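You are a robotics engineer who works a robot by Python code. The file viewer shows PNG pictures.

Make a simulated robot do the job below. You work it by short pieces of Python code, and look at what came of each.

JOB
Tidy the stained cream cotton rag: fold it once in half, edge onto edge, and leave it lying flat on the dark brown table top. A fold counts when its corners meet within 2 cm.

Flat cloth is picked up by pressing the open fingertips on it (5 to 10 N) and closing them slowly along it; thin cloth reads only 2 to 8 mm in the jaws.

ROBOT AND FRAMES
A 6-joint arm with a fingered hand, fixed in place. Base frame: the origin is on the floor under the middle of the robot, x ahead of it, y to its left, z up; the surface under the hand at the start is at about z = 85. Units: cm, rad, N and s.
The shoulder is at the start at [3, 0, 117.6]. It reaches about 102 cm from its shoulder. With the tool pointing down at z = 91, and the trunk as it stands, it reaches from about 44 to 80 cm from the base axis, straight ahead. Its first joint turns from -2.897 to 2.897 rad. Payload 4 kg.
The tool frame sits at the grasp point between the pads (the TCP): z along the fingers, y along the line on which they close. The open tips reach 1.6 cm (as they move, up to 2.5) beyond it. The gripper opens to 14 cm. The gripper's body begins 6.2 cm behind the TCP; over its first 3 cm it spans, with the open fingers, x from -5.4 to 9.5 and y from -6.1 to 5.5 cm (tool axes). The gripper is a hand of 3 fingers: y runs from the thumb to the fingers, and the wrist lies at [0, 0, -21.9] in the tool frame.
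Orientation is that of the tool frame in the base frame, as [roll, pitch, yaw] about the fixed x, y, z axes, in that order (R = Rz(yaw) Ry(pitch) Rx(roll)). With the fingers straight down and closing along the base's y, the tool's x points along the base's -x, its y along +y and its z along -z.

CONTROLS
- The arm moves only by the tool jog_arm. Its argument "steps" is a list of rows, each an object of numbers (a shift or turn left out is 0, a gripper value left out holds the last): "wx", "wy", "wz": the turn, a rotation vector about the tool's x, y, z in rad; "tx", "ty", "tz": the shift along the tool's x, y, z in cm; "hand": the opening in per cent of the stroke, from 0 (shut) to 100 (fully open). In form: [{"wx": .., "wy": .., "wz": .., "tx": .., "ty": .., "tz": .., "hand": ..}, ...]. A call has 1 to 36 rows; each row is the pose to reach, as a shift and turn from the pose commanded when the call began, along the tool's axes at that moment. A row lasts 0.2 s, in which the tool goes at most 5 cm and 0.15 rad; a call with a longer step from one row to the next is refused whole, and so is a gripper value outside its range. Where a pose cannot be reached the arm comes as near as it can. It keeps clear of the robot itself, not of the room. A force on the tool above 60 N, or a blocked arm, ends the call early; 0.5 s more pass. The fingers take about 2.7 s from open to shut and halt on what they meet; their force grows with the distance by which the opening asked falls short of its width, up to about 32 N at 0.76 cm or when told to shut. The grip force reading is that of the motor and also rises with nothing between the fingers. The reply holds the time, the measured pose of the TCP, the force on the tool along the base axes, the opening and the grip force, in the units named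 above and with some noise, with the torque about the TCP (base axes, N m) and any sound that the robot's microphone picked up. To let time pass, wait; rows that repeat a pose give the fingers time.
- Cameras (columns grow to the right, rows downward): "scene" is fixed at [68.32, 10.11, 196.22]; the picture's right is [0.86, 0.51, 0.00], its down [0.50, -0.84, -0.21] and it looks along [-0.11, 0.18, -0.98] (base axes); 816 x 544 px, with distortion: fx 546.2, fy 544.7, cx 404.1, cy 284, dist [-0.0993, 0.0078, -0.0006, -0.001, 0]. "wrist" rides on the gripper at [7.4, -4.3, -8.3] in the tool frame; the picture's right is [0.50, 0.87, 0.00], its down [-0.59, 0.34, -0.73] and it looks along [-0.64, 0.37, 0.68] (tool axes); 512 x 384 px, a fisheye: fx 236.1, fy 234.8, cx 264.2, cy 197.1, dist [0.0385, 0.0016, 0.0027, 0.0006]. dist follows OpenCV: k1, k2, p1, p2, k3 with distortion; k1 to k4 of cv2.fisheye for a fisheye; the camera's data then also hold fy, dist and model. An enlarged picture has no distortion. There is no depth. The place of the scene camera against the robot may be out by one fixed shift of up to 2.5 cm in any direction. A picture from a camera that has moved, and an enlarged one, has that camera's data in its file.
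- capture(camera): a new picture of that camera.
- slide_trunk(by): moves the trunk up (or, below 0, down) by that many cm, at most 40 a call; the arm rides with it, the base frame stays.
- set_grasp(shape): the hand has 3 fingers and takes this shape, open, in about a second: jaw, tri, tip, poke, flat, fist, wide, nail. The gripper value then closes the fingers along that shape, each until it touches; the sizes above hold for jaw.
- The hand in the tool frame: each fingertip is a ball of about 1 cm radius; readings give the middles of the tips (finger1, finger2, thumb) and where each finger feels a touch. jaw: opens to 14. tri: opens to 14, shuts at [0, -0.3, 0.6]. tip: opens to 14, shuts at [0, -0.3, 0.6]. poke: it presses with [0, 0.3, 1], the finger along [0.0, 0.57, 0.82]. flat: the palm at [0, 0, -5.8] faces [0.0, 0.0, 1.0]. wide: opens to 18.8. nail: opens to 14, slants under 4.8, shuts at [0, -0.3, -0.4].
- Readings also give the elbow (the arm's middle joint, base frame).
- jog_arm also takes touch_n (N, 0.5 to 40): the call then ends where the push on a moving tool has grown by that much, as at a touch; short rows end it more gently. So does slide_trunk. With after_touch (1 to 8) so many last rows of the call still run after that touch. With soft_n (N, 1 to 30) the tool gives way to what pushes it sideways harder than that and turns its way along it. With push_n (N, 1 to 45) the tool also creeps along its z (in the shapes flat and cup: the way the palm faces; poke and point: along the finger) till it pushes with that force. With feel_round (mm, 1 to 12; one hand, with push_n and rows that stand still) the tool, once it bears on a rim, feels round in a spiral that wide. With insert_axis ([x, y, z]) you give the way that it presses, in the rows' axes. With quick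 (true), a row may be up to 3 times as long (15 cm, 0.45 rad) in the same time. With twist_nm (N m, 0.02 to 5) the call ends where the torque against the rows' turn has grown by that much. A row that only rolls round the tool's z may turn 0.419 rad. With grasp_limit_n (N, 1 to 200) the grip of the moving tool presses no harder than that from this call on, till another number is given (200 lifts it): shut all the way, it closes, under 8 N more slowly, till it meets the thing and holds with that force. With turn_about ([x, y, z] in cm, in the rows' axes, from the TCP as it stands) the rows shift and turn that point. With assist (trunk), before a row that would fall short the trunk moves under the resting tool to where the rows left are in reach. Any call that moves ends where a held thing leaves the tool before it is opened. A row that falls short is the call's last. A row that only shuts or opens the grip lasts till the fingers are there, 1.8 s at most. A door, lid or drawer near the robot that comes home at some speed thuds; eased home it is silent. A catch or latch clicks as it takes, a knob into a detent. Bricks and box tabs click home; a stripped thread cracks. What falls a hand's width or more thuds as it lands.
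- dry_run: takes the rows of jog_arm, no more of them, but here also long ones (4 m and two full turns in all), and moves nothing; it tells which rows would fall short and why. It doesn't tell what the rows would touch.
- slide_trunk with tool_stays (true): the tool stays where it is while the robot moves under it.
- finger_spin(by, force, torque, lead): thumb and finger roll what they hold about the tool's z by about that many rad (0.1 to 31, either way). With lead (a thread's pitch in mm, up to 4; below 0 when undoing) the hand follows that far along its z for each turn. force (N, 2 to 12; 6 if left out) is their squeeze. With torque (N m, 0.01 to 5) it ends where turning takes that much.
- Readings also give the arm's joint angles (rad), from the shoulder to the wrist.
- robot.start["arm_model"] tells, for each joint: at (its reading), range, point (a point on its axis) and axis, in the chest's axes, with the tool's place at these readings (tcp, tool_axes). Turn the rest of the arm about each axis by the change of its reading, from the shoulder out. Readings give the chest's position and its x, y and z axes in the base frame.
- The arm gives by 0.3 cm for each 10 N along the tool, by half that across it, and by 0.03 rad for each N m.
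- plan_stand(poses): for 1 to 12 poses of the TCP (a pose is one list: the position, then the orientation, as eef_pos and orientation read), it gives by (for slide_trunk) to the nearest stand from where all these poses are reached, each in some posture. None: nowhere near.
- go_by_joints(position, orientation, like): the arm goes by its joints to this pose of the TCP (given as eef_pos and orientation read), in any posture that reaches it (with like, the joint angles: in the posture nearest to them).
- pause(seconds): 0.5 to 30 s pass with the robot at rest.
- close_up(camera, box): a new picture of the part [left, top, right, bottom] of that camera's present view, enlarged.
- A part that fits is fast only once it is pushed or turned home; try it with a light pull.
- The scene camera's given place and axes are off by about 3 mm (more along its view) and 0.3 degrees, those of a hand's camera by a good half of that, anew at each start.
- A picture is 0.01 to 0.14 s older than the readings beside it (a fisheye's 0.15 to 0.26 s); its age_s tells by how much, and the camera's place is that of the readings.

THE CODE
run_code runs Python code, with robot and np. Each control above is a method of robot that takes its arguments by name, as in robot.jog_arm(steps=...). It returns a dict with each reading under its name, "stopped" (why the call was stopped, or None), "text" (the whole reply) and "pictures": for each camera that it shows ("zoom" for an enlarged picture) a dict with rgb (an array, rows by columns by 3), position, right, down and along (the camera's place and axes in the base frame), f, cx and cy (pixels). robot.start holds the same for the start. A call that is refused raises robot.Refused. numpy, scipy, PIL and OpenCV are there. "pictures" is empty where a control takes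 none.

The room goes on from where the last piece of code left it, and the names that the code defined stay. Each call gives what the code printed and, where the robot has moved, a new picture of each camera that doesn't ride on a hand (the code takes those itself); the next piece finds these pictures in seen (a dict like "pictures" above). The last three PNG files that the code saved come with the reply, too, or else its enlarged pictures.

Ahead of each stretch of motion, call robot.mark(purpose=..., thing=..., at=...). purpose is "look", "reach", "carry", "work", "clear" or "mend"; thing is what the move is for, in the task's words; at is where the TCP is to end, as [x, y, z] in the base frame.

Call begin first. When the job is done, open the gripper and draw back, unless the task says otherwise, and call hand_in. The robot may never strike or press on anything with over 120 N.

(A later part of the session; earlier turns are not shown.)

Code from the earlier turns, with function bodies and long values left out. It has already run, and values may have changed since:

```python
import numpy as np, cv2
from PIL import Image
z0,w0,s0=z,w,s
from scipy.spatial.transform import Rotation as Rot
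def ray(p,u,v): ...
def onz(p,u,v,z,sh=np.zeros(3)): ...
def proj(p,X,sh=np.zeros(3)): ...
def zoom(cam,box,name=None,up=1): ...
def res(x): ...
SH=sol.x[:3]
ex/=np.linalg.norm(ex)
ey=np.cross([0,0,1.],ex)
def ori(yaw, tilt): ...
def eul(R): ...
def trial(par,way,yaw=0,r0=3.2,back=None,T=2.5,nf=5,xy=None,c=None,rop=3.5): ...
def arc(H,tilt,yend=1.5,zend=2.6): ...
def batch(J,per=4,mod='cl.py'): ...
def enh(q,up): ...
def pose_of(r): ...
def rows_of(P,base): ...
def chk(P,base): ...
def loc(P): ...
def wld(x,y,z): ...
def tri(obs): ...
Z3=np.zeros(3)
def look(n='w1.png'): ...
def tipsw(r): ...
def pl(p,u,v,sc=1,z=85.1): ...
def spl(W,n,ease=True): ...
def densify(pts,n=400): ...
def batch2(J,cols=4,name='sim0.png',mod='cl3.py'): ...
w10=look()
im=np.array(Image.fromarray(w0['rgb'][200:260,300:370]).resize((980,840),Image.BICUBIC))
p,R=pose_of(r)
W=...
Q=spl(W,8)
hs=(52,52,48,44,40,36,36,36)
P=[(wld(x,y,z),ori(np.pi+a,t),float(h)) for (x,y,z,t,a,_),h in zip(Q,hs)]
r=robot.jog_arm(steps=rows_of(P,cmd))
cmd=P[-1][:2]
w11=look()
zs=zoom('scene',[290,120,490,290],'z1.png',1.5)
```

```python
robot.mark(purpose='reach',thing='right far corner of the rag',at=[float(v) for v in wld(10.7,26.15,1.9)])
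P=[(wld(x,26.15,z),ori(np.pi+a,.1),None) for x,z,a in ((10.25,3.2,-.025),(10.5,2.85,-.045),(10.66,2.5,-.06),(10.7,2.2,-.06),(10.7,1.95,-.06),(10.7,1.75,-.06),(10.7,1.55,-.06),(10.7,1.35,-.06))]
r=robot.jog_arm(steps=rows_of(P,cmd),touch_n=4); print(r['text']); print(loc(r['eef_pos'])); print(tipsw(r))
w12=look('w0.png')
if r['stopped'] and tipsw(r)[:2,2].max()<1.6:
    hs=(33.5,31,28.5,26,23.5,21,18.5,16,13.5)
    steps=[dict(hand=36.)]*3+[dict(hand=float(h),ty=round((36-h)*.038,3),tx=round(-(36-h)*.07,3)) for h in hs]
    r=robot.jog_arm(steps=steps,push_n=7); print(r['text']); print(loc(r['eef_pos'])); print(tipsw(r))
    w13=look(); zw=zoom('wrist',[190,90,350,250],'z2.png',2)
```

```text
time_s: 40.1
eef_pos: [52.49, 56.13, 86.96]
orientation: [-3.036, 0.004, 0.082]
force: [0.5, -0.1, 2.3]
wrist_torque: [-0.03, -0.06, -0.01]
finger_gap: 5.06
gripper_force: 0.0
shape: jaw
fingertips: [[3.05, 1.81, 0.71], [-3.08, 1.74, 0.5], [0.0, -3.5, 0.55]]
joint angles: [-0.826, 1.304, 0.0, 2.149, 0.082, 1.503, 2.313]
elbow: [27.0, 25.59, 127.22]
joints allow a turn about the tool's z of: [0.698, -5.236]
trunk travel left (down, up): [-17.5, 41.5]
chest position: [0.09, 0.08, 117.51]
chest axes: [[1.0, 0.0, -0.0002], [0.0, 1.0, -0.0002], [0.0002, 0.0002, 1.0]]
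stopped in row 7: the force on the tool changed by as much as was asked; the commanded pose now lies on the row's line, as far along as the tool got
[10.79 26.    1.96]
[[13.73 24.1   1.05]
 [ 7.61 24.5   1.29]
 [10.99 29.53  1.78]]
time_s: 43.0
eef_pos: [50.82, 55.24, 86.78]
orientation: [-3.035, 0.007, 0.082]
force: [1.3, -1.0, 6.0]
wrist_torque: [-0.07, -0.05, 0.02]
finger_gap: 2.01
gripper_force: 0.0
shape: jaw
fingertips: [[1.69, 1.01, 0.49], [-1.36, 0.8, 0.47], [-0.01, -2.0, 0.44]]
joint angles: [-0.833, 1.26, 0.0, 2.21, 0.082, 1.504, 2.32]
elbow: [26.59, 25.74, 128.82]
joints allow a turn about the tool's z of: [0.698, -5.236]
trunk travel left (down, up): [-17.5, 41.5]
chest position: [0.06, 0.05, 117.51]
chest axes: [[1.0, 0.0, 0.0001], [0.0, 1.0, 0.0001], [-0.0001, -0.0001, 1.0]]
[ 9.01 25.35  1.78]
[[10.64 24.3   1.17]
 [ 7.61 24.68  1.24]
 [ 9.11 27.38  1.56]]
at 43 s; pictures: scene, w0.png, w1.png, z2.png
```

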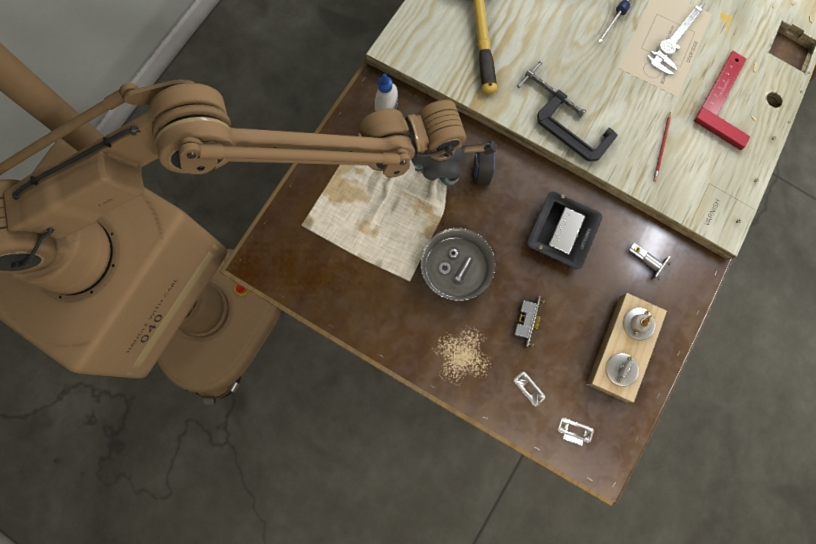

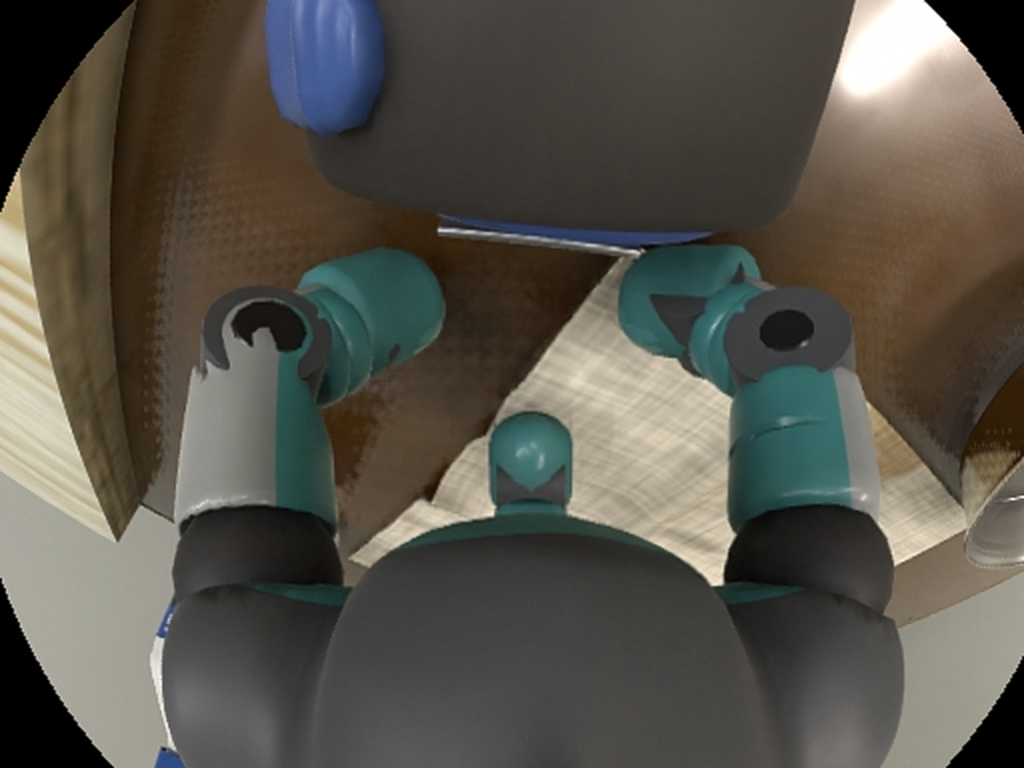

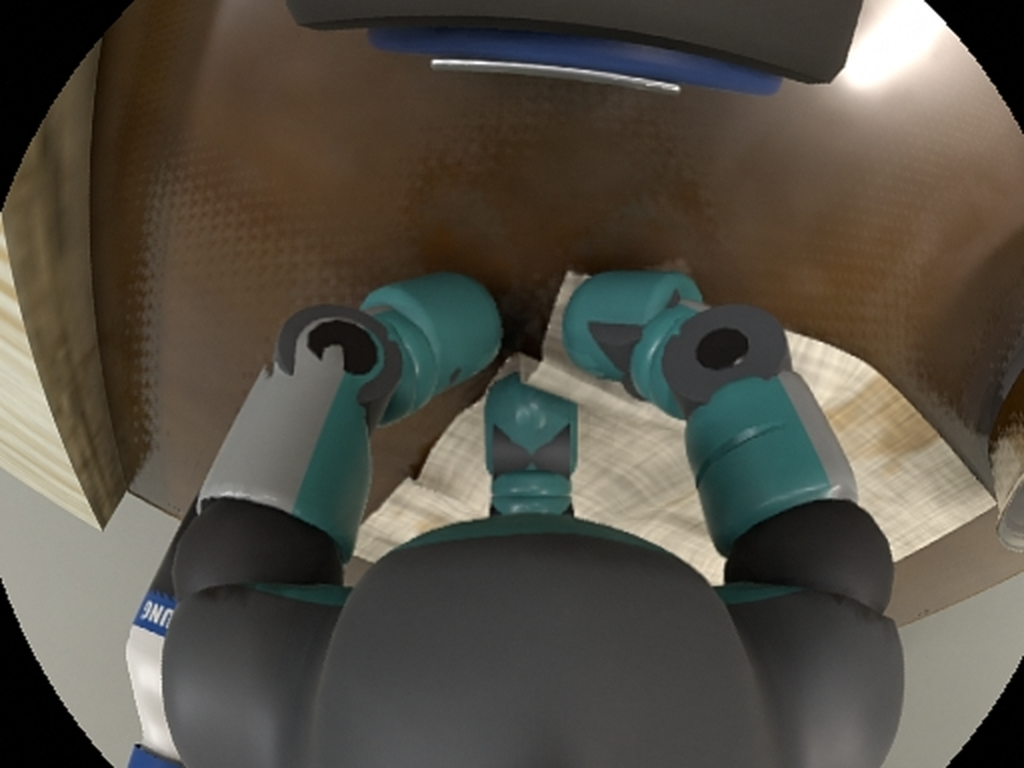

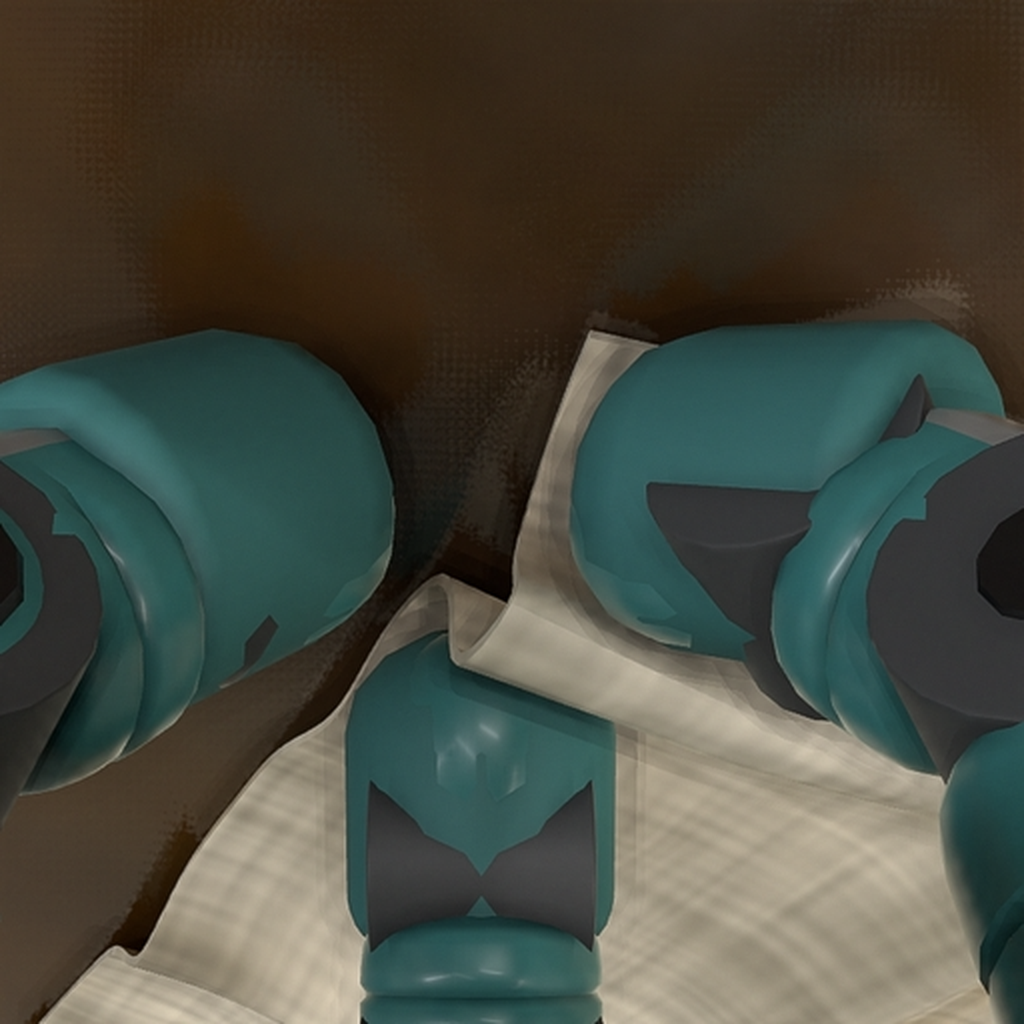

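```python
steps=[dict(hand=float(h),ty=round(min(13.5-h,8)*.03,3),tx=round(-min(13.5-h,8)*.04,3)) for h in (11,8.5,6,3,0)]
r=robot.jog_arm(steps=steps,push_n=6); print(r['text']); print(loc(r['eef_pos'])); print(tipsw(r))
w14=look(); zw=zoom('wrist',[190,90,350,250],'z2.png',2); zs=zoom('scene',[290,120,490,290],'z1.png',1.5)
```

```text
time_s: 45.2
eef_pos: [50.5, 54.9, 86.98]
orientation: [-3.035, 0.008, 0.082]
force: [-1.4, -0.4, 7.4]
wrist_torque: [-0.06, 0.09, -0.01]
finger_gap: 0.63
gripper_force: 9.7
shape: jaw
fingertips: [[0.99, 0.65, 0.62], [-1.14, 0.56, 0.66], [0.12, -1.1, 0.62]]
touch: [-, [-0.91, 1.19, 1.75], -]
joint angles: [-0.833, 1.248, 0.0, 2.224, 0.084, 1.506, 2.32]
elbow: [26.13, 25.65, 129.01]
joints allow a turn about the tool's z of: [0.698, -5.236]
trunk travel left (down, up): [-17.5, 41.5]
chest position: [0.05, 0.05, 117.51]
chest axes: [[1.0, 0.0, 0.0002], [0.0, 1.0, 0.0001], [-0.0002, -0.0001, 1.0]]
[ 8.65 25.06  1.98]
[[ 9.6  24.42  1.29]
 [ 7.47 24.64  1.27]
 [ 8.83 26.21  1.48]]
at 45 s; pictures: scene, w1.png, z2.png, z1.png
```

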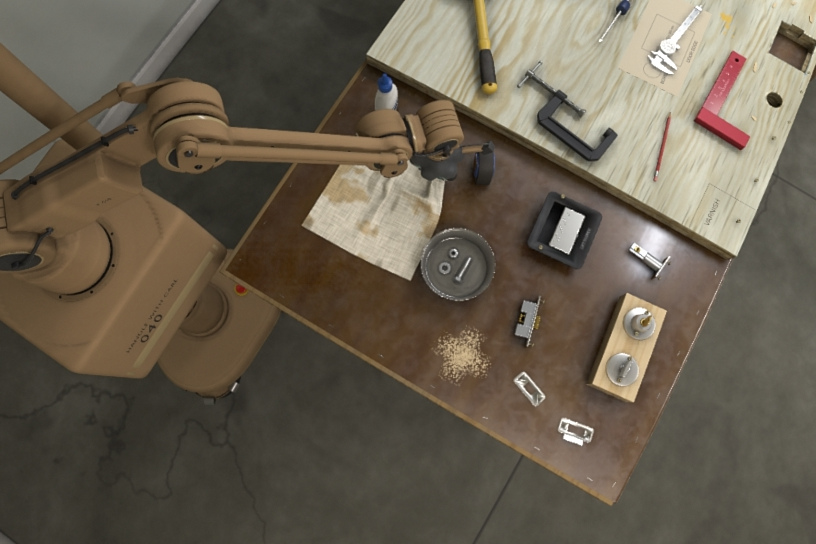

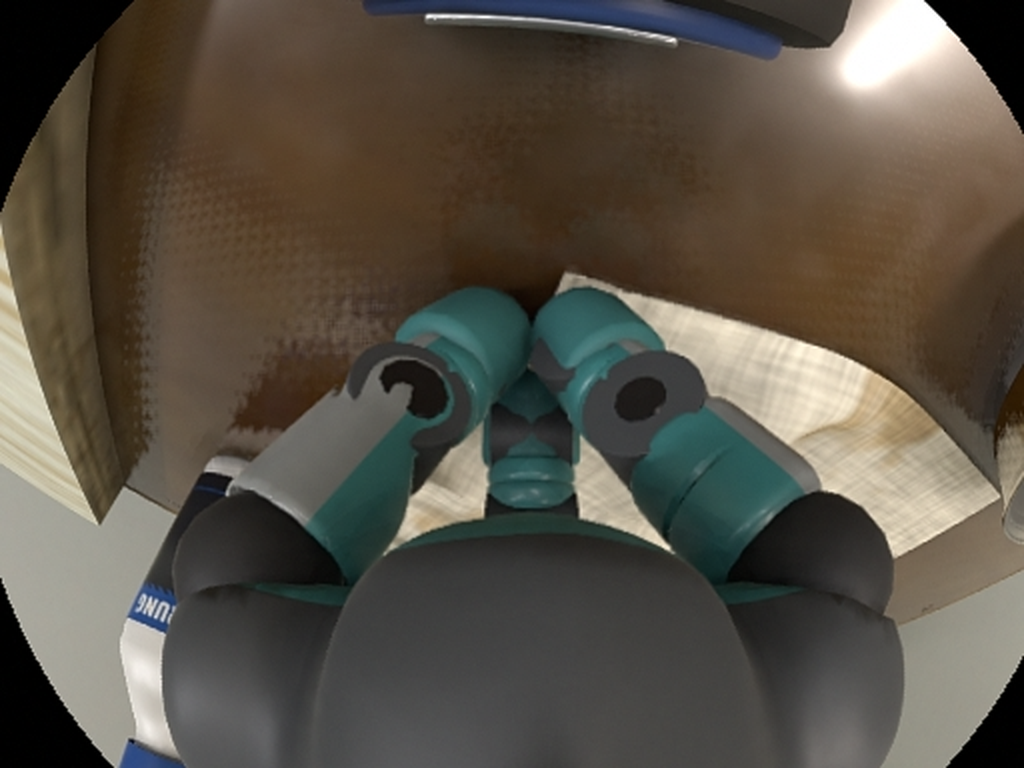

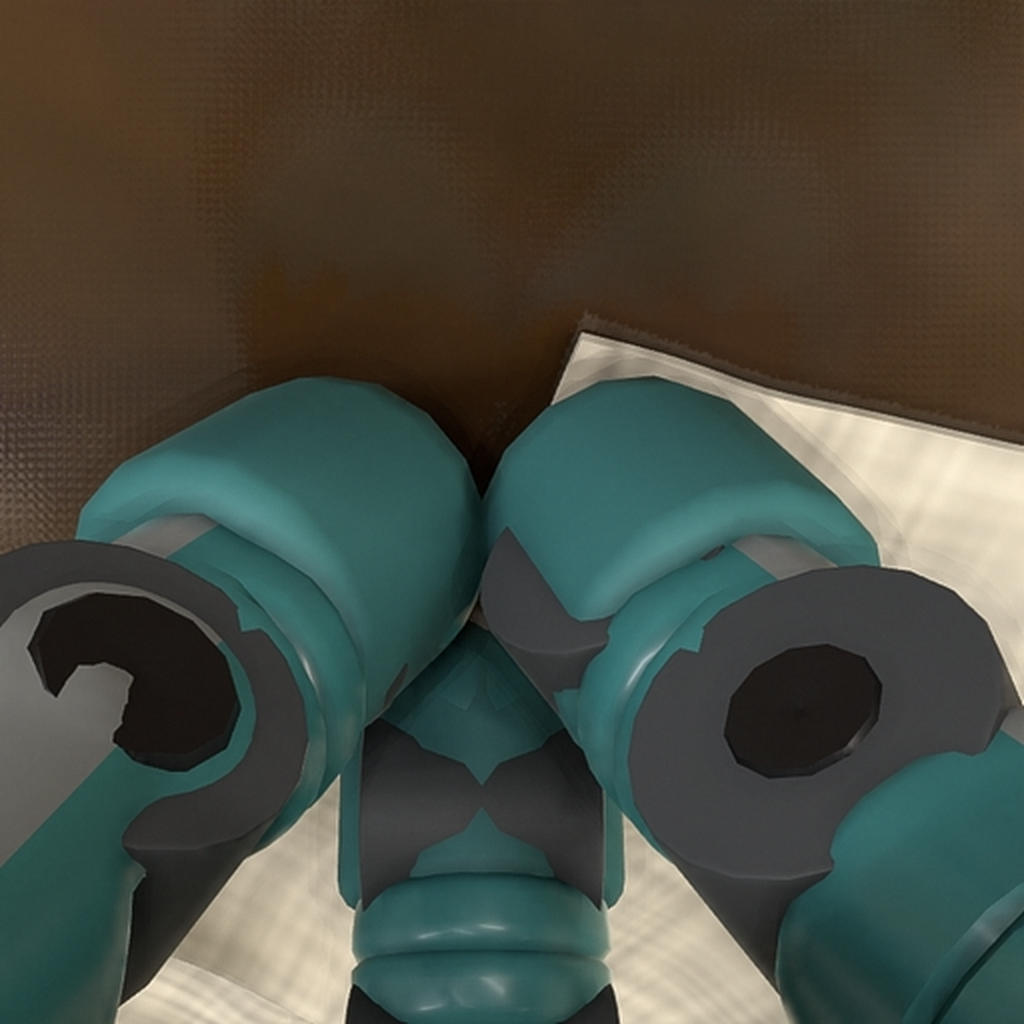

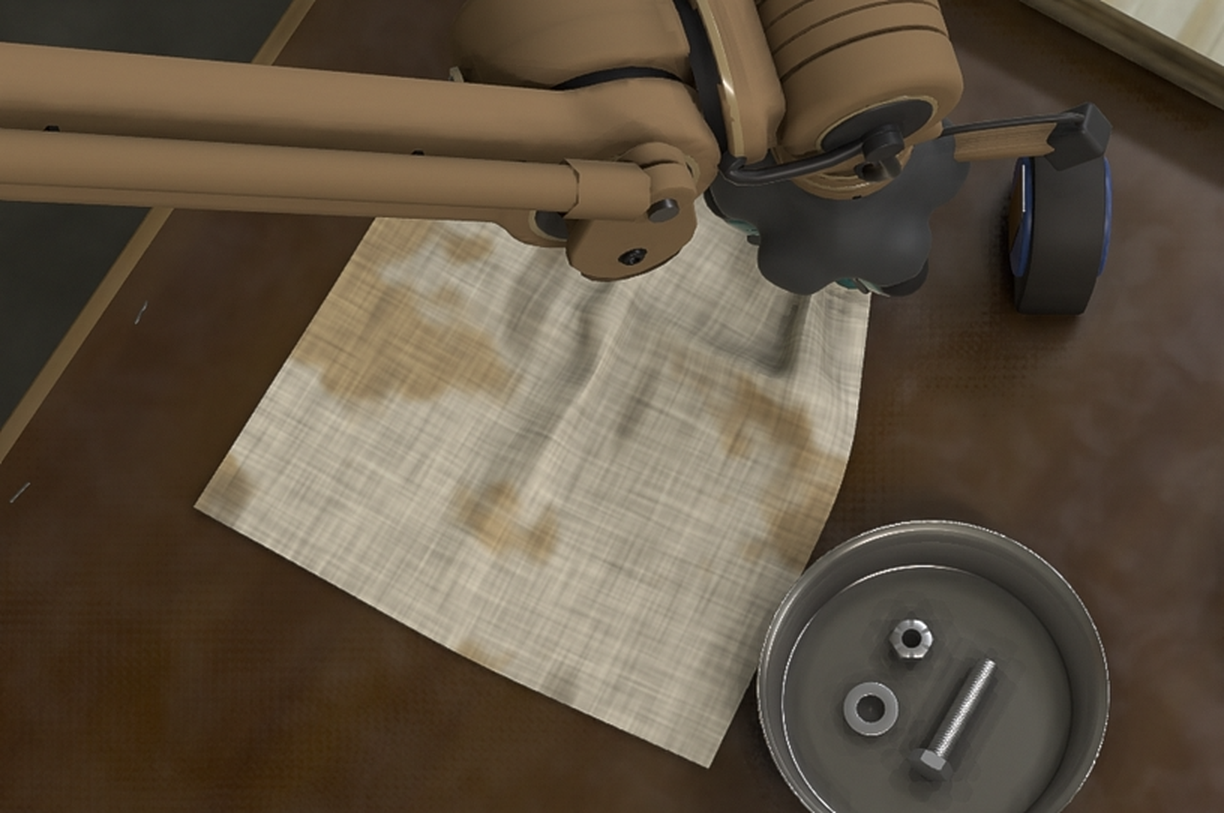

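```python
print([pl(zs,u,v,1.5)[:2] for u,v in ((194,507),(450,647),(709,768))],pl(w14,567,271,2))
s6=r'''
from cl5 import *
def job(a):
    par,o=a;fn='c6_'+hashlib.md5(str(par).encode()).hexdigest()[:8];ims=[]
    if os.path.exists(fn): c,p=pickle.load(open(fn,'rb'))
    else:
        c=Cloth(**dict(dict(N=25,alt=True,ruck=False,nl=True,kd=.12),**par));c.run(.05);p=pinch3(c,np.array([9.,25.]),np.array([-1.,0]),0,np.pi,.1,3.55,1.3);pickle.dump((c,p),open(fn+str(os.getpid()),'wb'));os.replace(fn+str(os.getpid()),fn)
    en=np.array([8.6,o.get('dy',3.),o['ze']]);ld=np.radians(o['ld']);ax=np.array([-np.sin(ld),np.cos(ld),0]);H=10.5
    def pose(f):
        g=min(1,f*1.15);q=en[:2]+(p[:2]-en[:2])*(1+np.cos(f*np.pi))/2+[1.2*np.sin(f*np.pi),0]
        return np.r_[q,p[2]+(en[2]-p[2])*f+(H-2.5)*np.sin(f*np.pi)],Rot.from_rotvec(ax*o['l']*g).as_matrix()@RR(np.radians(o['a'])*g,np.pi,.1*(1-g))
    def sn(): ims.append(c.draw(W=400,sc=11)[50:360])
    c.run(1.5,lambda f:pose(f*.75),lambda f:fing(c.r,0),muf=.6);sn();c.run(.5,lambda f:pose(.75+f*.25),lambda f:fing(c.r,0),muf=.6);sn()
    p,R=pose(1);c.att=None;c.run(.3,lambda f:(p,R),lambda f:fing(c.r+1.2*f,0),muf=.8)
    c.run(.5,lambda f:(p+f*np.array([4*np.cos(ld),4*np.sin(ld),1.5]),R),lambda f:fing(c.r+1.2,0),muf=.8);c.run(.5);sn()
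    im=np.hstack([i[:,30:] for i in ims[1:]]).copy();cv2.putText(im,f"{list(par.values())} {o}",(3,12),0,.45,(255,255,0),1)
    return 0,im,0
if __name__=='__main__':
    import sys,multiprocessing as mp
    J=pickle.load(open(sys.argv[1],'rb'))
    with mp.Pool(2) as P: R=P.map(job,J,1)
    pickle.dump(R,open(sys.argv[1]+'.out','wb'))
'''
open('cl6.py','w').write(s6)
MM=[dict(lg=1.3,mu=.45),dict(lg=1.1,mu=.45,hy=.3)]
OO=[dict(a=0,l=.3,ld=270,ze=2.6),dict(a=0,l=1.1,ld=270,ze=3.6),dict(a=-50,l=.4,ld=250,ze=2.6),dict(a=-50,l=1.,ld=250,ze=3.6),dict(a=-25,l=.9,ld=240,ze=3.4)]
RR=batch2([(m,o) for o in OO for m in MM],cols=2,mod='cl6.py')
```

```text
[array([-13.15,   2.34]), array([0.22, 0.88]), array([13.07,  0.29])] [11.05 25.34  0.1 ]
 178
at 45 s; pictures: sim0.png
```

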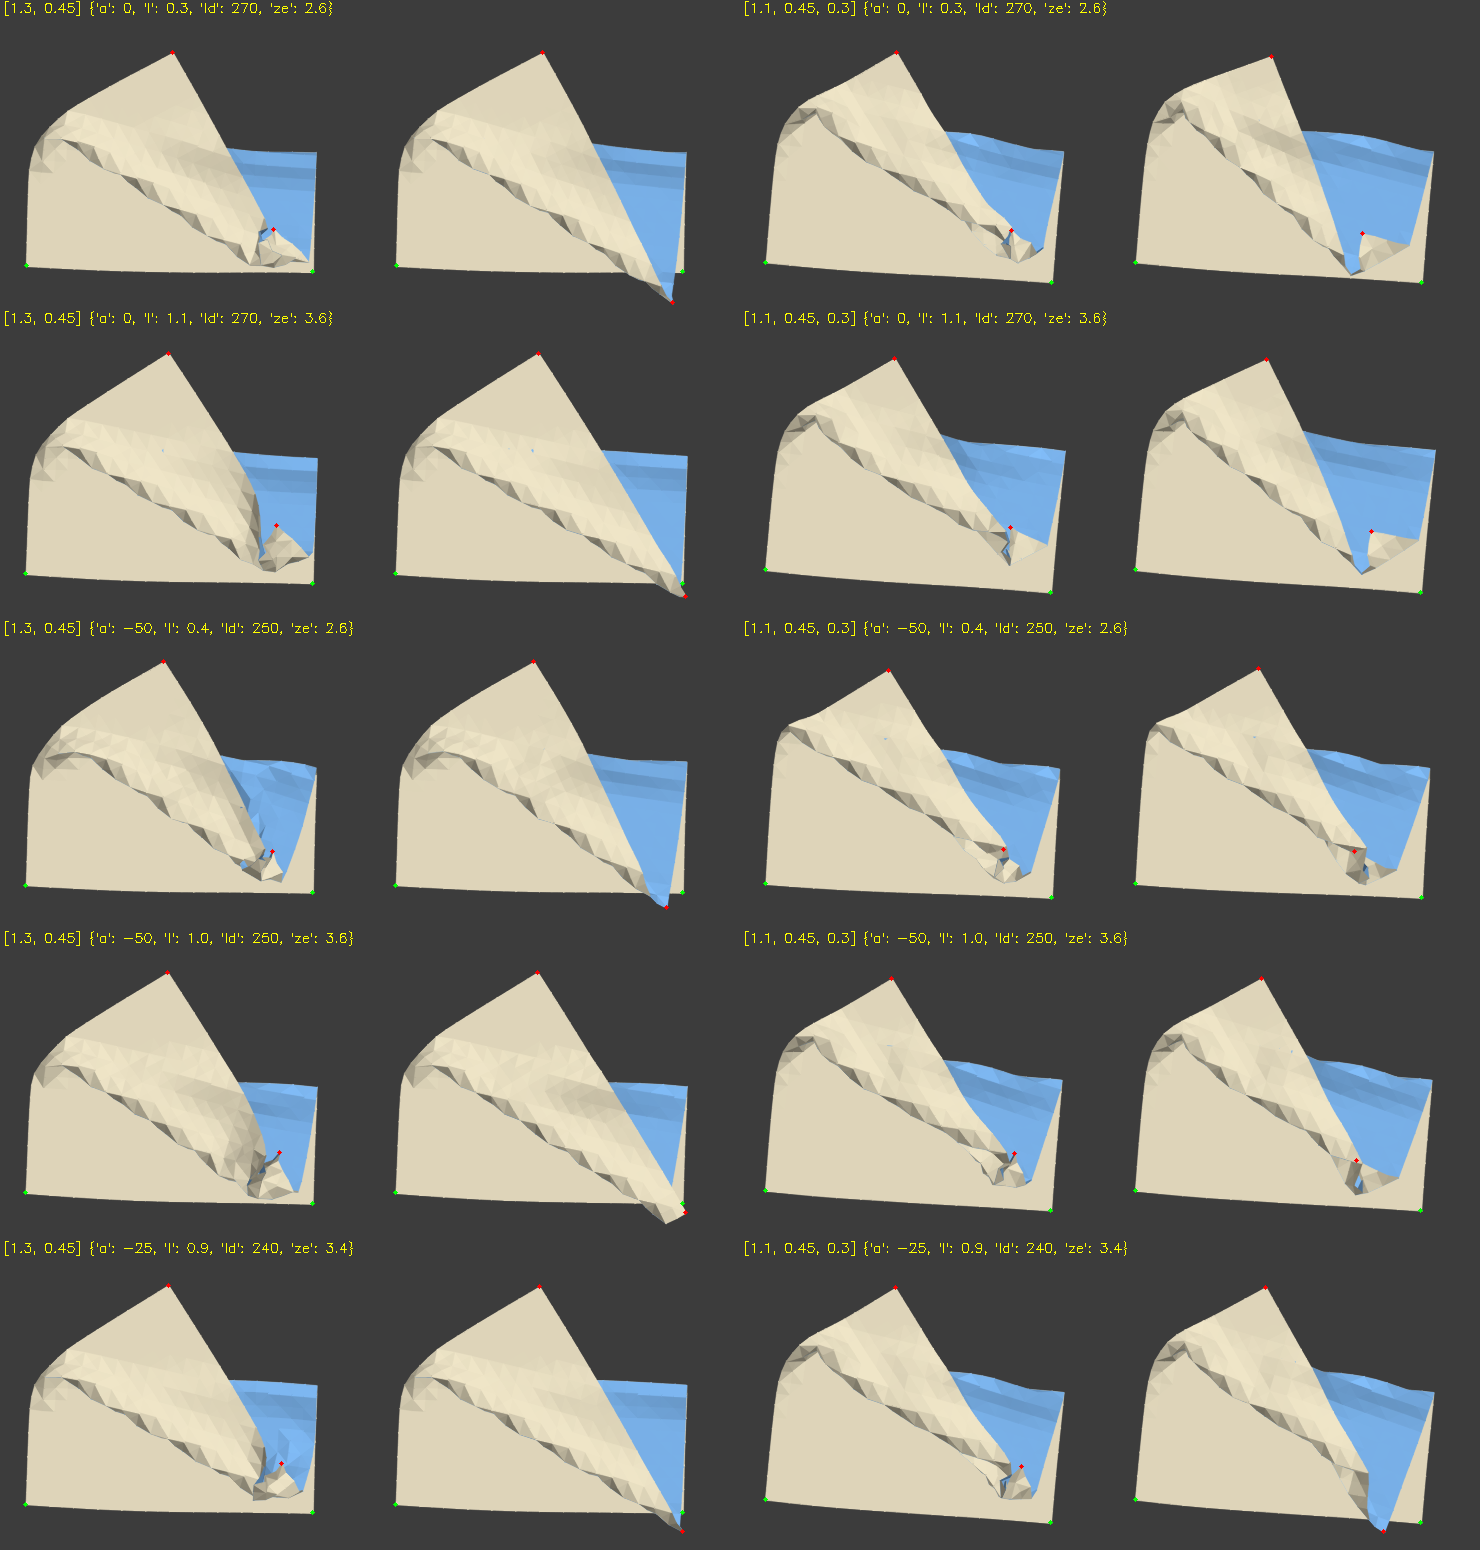

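```python
p,R=pose_of(r); cmd=(p+R[:,2]*.2,R); ps=loc(p)
def lean_ori(a,t0,l,ld):
    ax=-np.sin(ld)*ex+np.cos(ld)*ey
    return Rot.from_rotvec(ax*l).as_matrix()@ori(np.pi+a,t0)
def arc1(f,L=.9,LD=238,en=np.array([8.9,4.8,3.6]),H=10.8):
    g=min(1,f*1.15); q=en[:2]+(ps[:2]-en[:2])*(1+np.cos(f*np.pi))/2+[1.6*np.sin(f**.7*np.pi),0]
    z=ps[2]+(en[2]-ps[2])*f+(H-2.8)*np.sin(f*np.pi)
    return wld(q[0],q[1],z),lean_ori(-.06-.42*g,.105*(1-g),L*g,np.radians(LD)),None
for L,LD in ((.9,238),(.75,242),(.8,250),(.65,245)):
    P=[arc1(f,L,LD) for f in np.linspace(0,1,21)[1:]]; print(L,LD,chk(P,cmd)); print(robot.dry_run(steps=rows_of(P,cmd))['text'])
```

```text
0.9 238 (np.float64(1.6526534721295296), 0.052541136780340156)
would fall short: row 19, 20 (row 19: joint 3 at its end (1 is at the shoulder); short by 1.3 cm and 0.0 rad; the last pose is in reach with the trunk moved by -5.0 cm; with assist the robot looks for a place from which the rows are in reach)
fingertips at the last pose, as now bent (base frame): [[54.7, 34.6, 87.7], [52.7, 35.5, 87.5], [54.0, 36.0, 89.0]]
0.75 242 (np.float64(1.6526534721295296), 0.044881234496076415)
every row is in reach
fingertips at the last pose, as now bent (base frame): [[54.6, 34.5, 87.7], [52.6, 35.3, 87.6], [54.1, 36.1, 88.8]]
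0.8 250 (np.float64(1.6526534721295296), 0.04700587760022573)
every row is in reach
fingertips at the last pose, as now bent (base frame): [[54.5, 34.7, 87.6], [52.5, 35.3, 87.7], [54.0, 36.0, 88.9]]
0.65 245 (np.float64(1.6526534721295296), 0.04018933980672859)
every row is in reach
fingertips at the last pose, as now bent (base frame): [[54.5, 34.5, 87.6], [52.6, 35.2, 87.6], [54.1, 36.1, 88.7]]
at 45 s; pictures: scene
```

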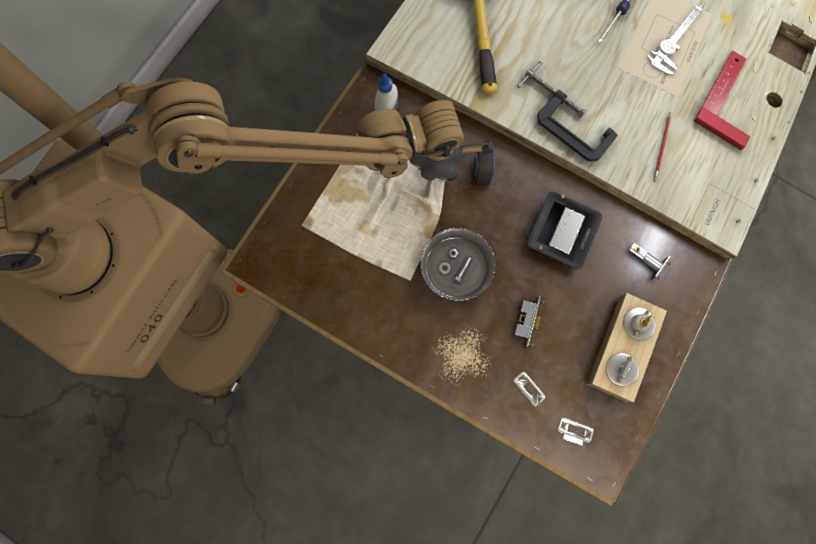

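```python
robot.mark(purpose='work',thing='stained cream cotton rag',at=[float(v) for v in wld(8.9,4.8,3.6)])
fs=[.03,.07,.12,.18,.24,.30,.36,.42,.48,.54,.60,.655,.70,.73]
P=[arc1(f,.78,245) for f in fs]; print(chk(P,cmd))
r=robot.jog_arm(steps=rows_of(P,cmd)); cmd=P[-1][:2]; print(r['text']); print(loc(r['eef_pos'])); print(tipsw(r))
w15=look(); zs=zoom('scene',[280,120,480,300],'z1.png',1.5)
```

```text
(np.float64(1.9122988010944715), 0.05508450540777104)
time_s: 48.7
eef_pos: [54.03, 38.47, 94.15]
orientation: [-2.474, -0.008, -0.272]
force: [0.7, 0.2, 0.2]
wrist_torque: [-0.01, 0.01, 0.0]
finger_gap: 0.0
gripper_force: 10.0
shape: jaw
fingertips: [[0.99, 0.65, 0.62], [-0.99, 0.67, 0.62], [0.07, -0.96, 0.6]]
joint angles: [-0.494, 0.871, 0.0, 2.651, 0.515, 1.122, 2.211]
elbow: [27.53, 13.09, 141.02]
joints allow a turn about the tool's z of: [0.698, -5.236]
trunk travel left (down, up): [-17.5, 41.5]
chest position: [0.1, 0.08, 117.51]
chest axes: [[1.0, 0.0, -0.0002], [0.0, 1.0, -0.0002], [0.0002, 0.0002, 1.0]]
[9.87 8.3  9.15]
[[10.73  7.78  8.27]
 [ 8.91  8.56  8.24]
 [10.38  9.3   9.27]]
at 49 s; pictures: scene, w1.png, z1.png
```

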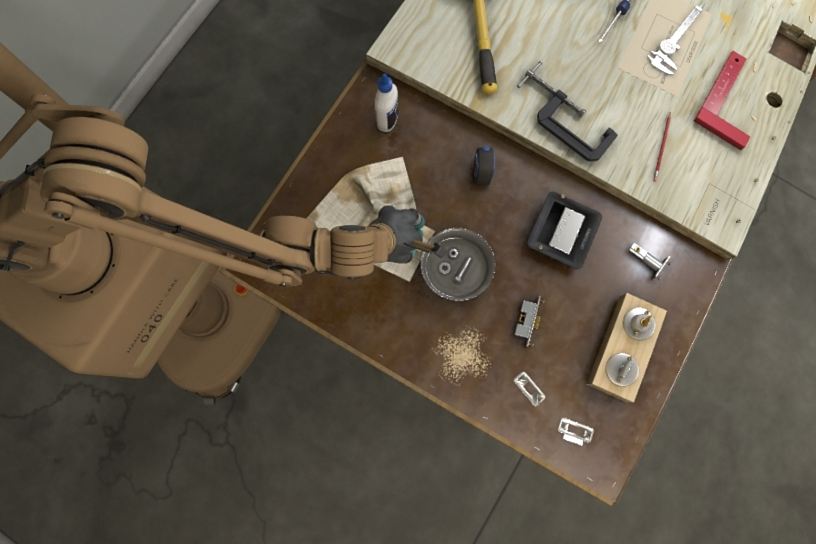

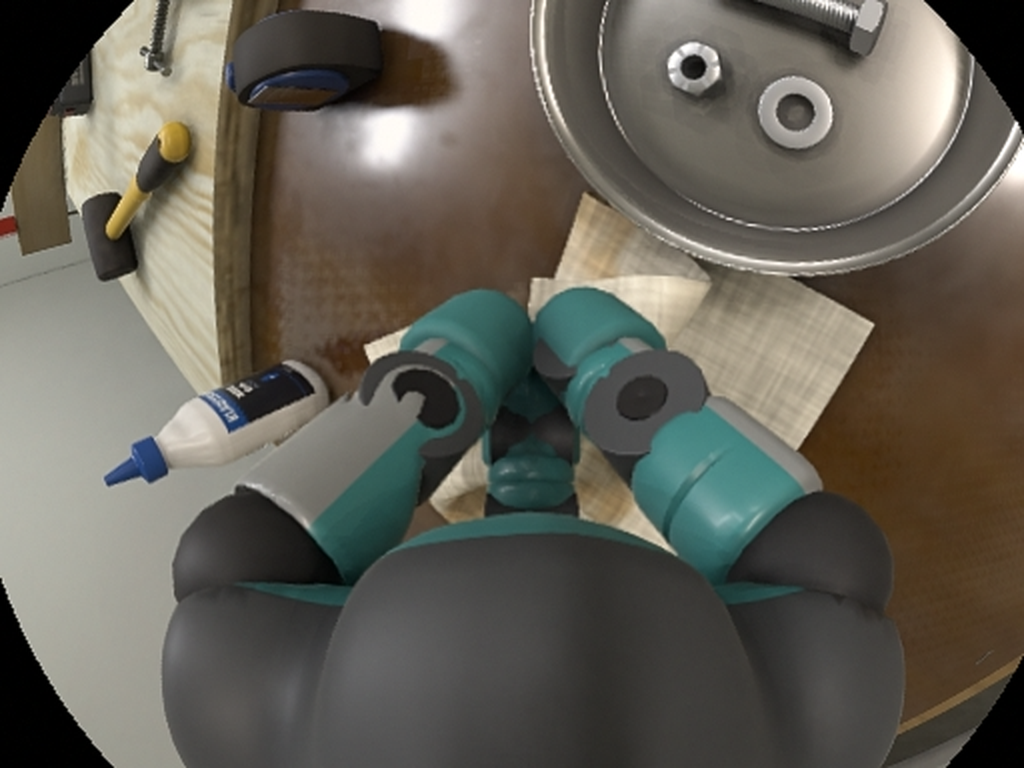

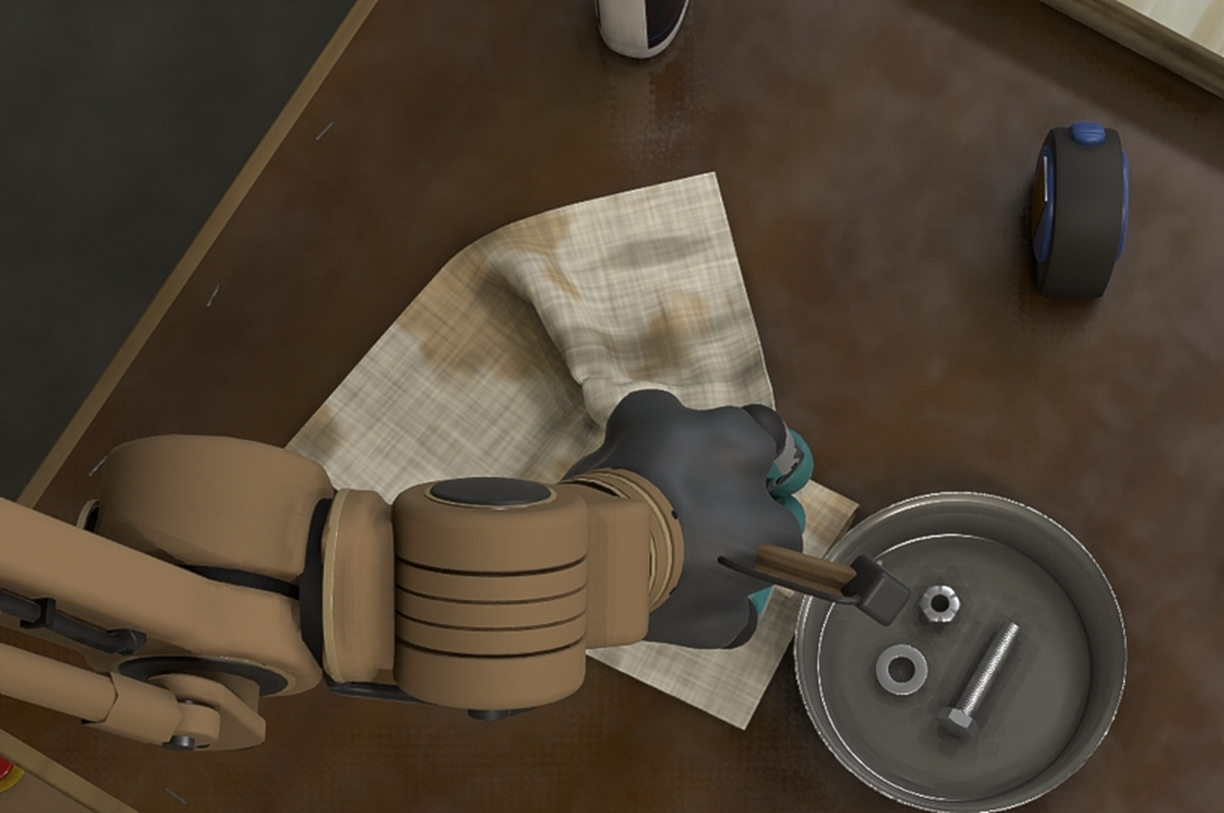

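```python
for nm,uv in dict(B=(744,729),bot=(592,652),E=(857,504),E2=(812,481),D=(715,172),l1=(290,447),l2=(370,349),l3=(440,271),l4=(490,232),l5=(590,199),far=(765,360),hinge=(500,270),h2=(560,360),h3=(595,420)).items():
    print(nm,pl(zs,*uv,1.5)[:2],pl(zs,*uv,1.5,86.1)[:2])
print('wrist B',pl(w15,873,325,2),pl(w15,800,445,2),'E',pl(w15,585,193,2),pl(w15,585,193,2,86),pl(w15,555,275,2,86),'D',pl(w15,364,346,2))
X,e=tri([(w15,(585/2,193/2),Z3),(zs,(857/1.5,504/1.5),SH)]); print('E',loc(X),e)
zw=zoom('wrist',[200,80,460,300],'z2.png',2)
```

```text
B [12.92  0.05] [13.   -0.15]
bot [4.85 0.68] [5.   0.47]
E [13.62 12.34] [13.69 12.03]
E2 [11.19 12.57] [11.28 12.25]
D [ 0.66 25.45] [ 0.84 25.01]
l1 [-12.63   4.32] [-12.33   4.08]
l2 [-11.17  10.37] [-10.88  10.08]
l3 [-9.71 15.39] [-9.43 15.04]
l4 [-8.29 18.21] [-8.02 17.84]
l5 [-4.46 21.72] [-4.23 21.32]
far [ 6.73 17.35] [ 6.86 17.  ]
hinge [-7.02 16.58] [-6.77 16.23]
h2 [-2.44 13.46] [-2.22 13.14]
h3 [ 0.36 11.32] [ 0.54 11.01]
wrist B [13.08 -0.11  0.1 ] [7.46 0.2  0.1 ] E [13.79 12.13  0.1 ] [13.9  11.72  1.  ] [10.23 12.18  1.  ] D [ 1.01 25.01  0.1 ]
E [13.55 12.87 -1.53] [0.4726422121068743, 0.6541300747954977]
at 49 s; pictures: z2.png
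```

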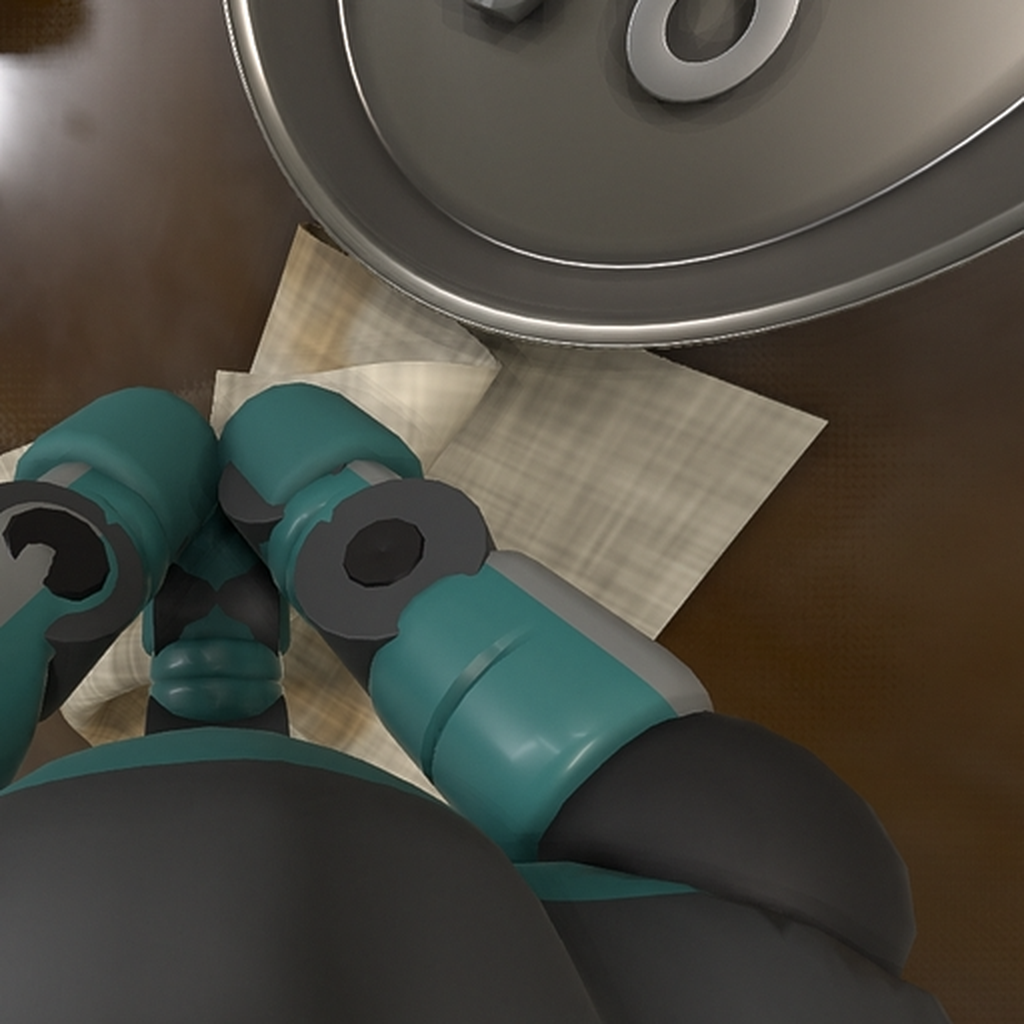

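```python
Rf=arc1(1,.78,245)[1]
W=[(9.87,8.3,9.15),(9.5,6.9,7.7),(9.15,5.7,5.9),(8.95,5.0,4.3),(8.9,4.8,3.4)]
Q=spl(W,6); P=[(wld(*q),arc1(min(1,.73+.05*(k+1)),.78,245)[1],None) for k,q in enumerate(Q)]; print(chk(P,cmd))
r=robot.jog_arm(steps=rows_of(P,cmd)); cmd=P[-1][:2]; print(r['text']); print(loc(r['eef_pos'])); print(tipsw(r))
w16=look(); zs=zoom('scene',[280,120,480,300],'z1.png',1.5)
```

```text
(np.float64(1.4136320961776763), 0.046186133612389296)
time_s: 50.6
eef_pos: [53.8, 34.88, 88.35]
orientation: [-2.361, 0.031, -0.33]
force: [0.2, -0.4, -0.4]
wrist_torque: [0.02, 0.01, 0.01]
finger_gap: 0.0
gripper_force: 10.2
shape: jaw
fingertips: [[0.99, 0.65, 0.62], [-0.99, 0.67, 0.62], [0.07, -0.96, 0.6]]
joint angles: [-0.41, 1.03, 0.0, 2.868, 0.646, 1.094, 2.161]
elbow: [31.52, 12.48, 136.43]
joints allow a turn about the tool's z of: [0.698, -5.061]
trunk travel left (down, up): [-17.5, 41.5]
chest position: [0.11, 0.08, 117.51]
chest axes: [[1.0, 0.0, -0.0003], [0.0, 1.0, -0.0002], [0.0003, 0.0002, 1.0]]
[9.14 4.77 3.35]
[[9.99 4.31 2.42]
 [8.22 5.2  2.47]
 [9.71 5.72 3.6 ]]
at 51 s; pictures: scene, w1.png, z1.png
```

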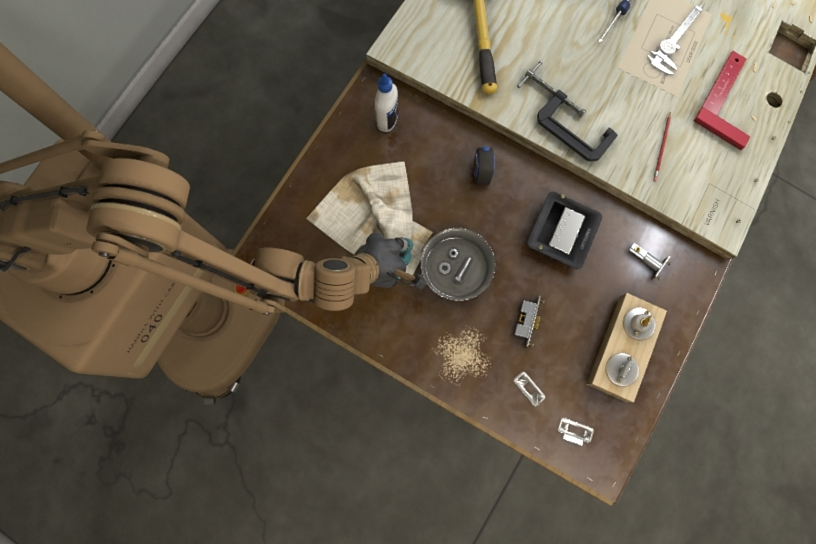

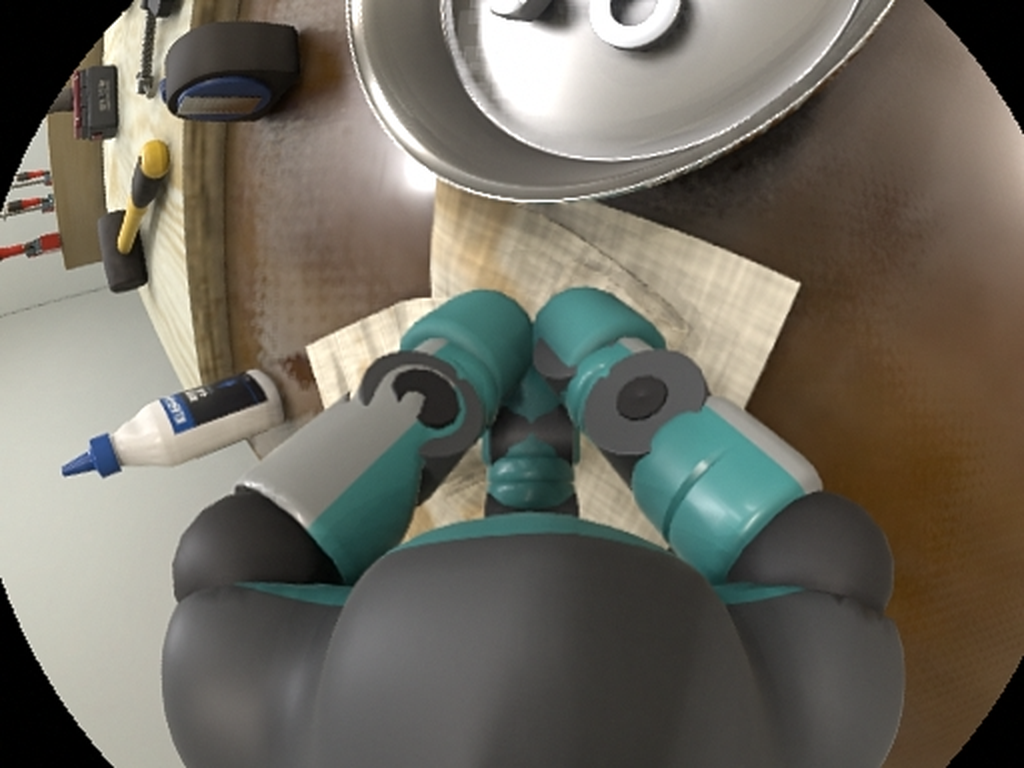

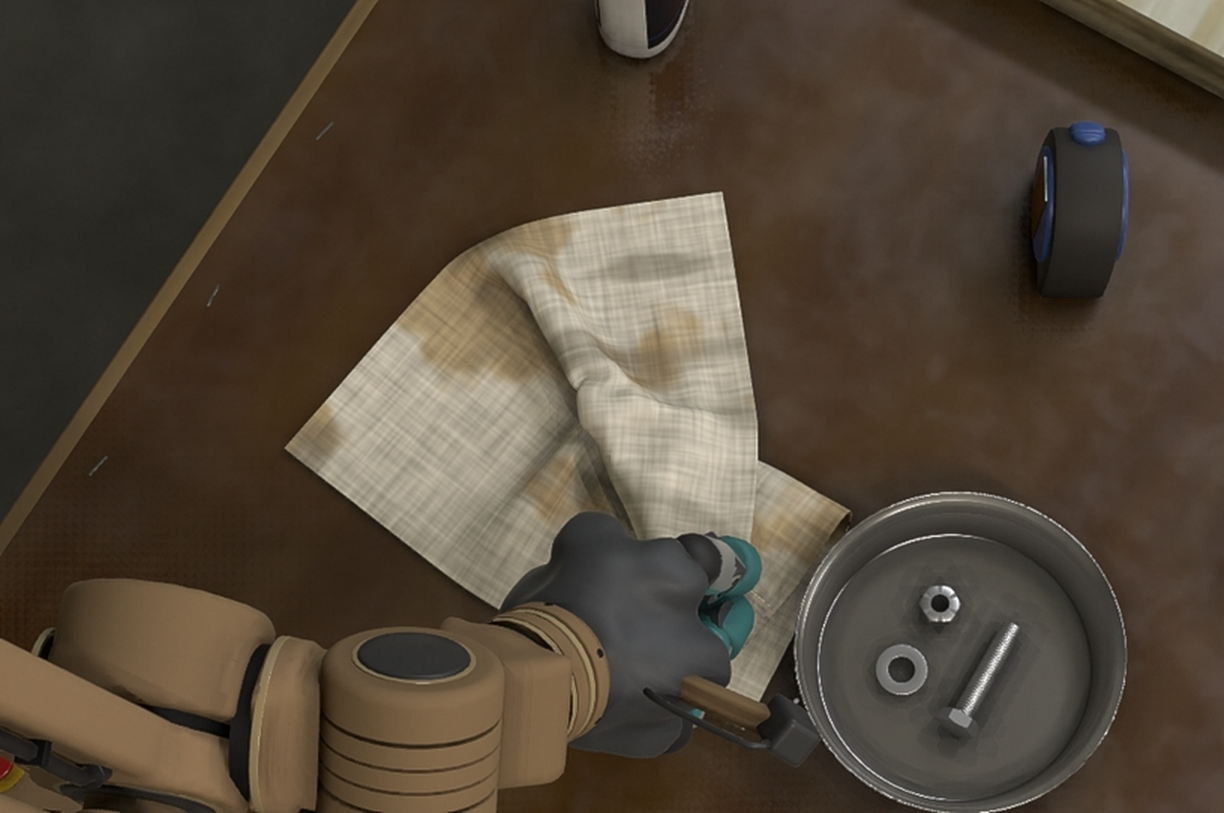

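```python
for nm,uv in dict(A=(285,448),bot=(497,608),E=(850,511),E2=(760,460),D=(722,192)).items():
    print(nm,pl(zs,*uv,1.5)[:2],pl(zs,*uv,1.5,85.8)[:2])
print('wrist B',pl(w16,801,284,2),pl(w16,750,400,2),'fold',pl(w16,436,182,2,85.8),pl(w16,430,260,2,85.8),pl(w16,433,297,2,85.8),'tip',pl(w16,690,335,2,85.6),'D',pl(w16,305,346,2))
zw=zoom('wrist',[200,70,420,250],'z2.png',2); zs2=zoom('scene',[375,215,450,290],'z1.png',1.5)
```

```text
A [-12.83   4.18] [-12.62   4.01]
bot [-0.17  0.89] [-0.04  0.74]
E [13.45 11.89] [13.5  11.67]
E2 [ 8.48 12.57] [ 8.56 12.34]
D [ 1.39 24.6 ] [ 1.51 24.31]
wrist B [13.06 -0.28  0.1 ] [ 9.76 -0.11  0.1 ] fold [13.07 11.72  0.8 ] [10.21 11.65  0.8 ] [ 8.86 11.31  0.8 ] tip [10.91  1.88  0.6 ] D [ 1.78 23.92  0.1 ]
at 51 s; pictures: z2.png, z1.png
```

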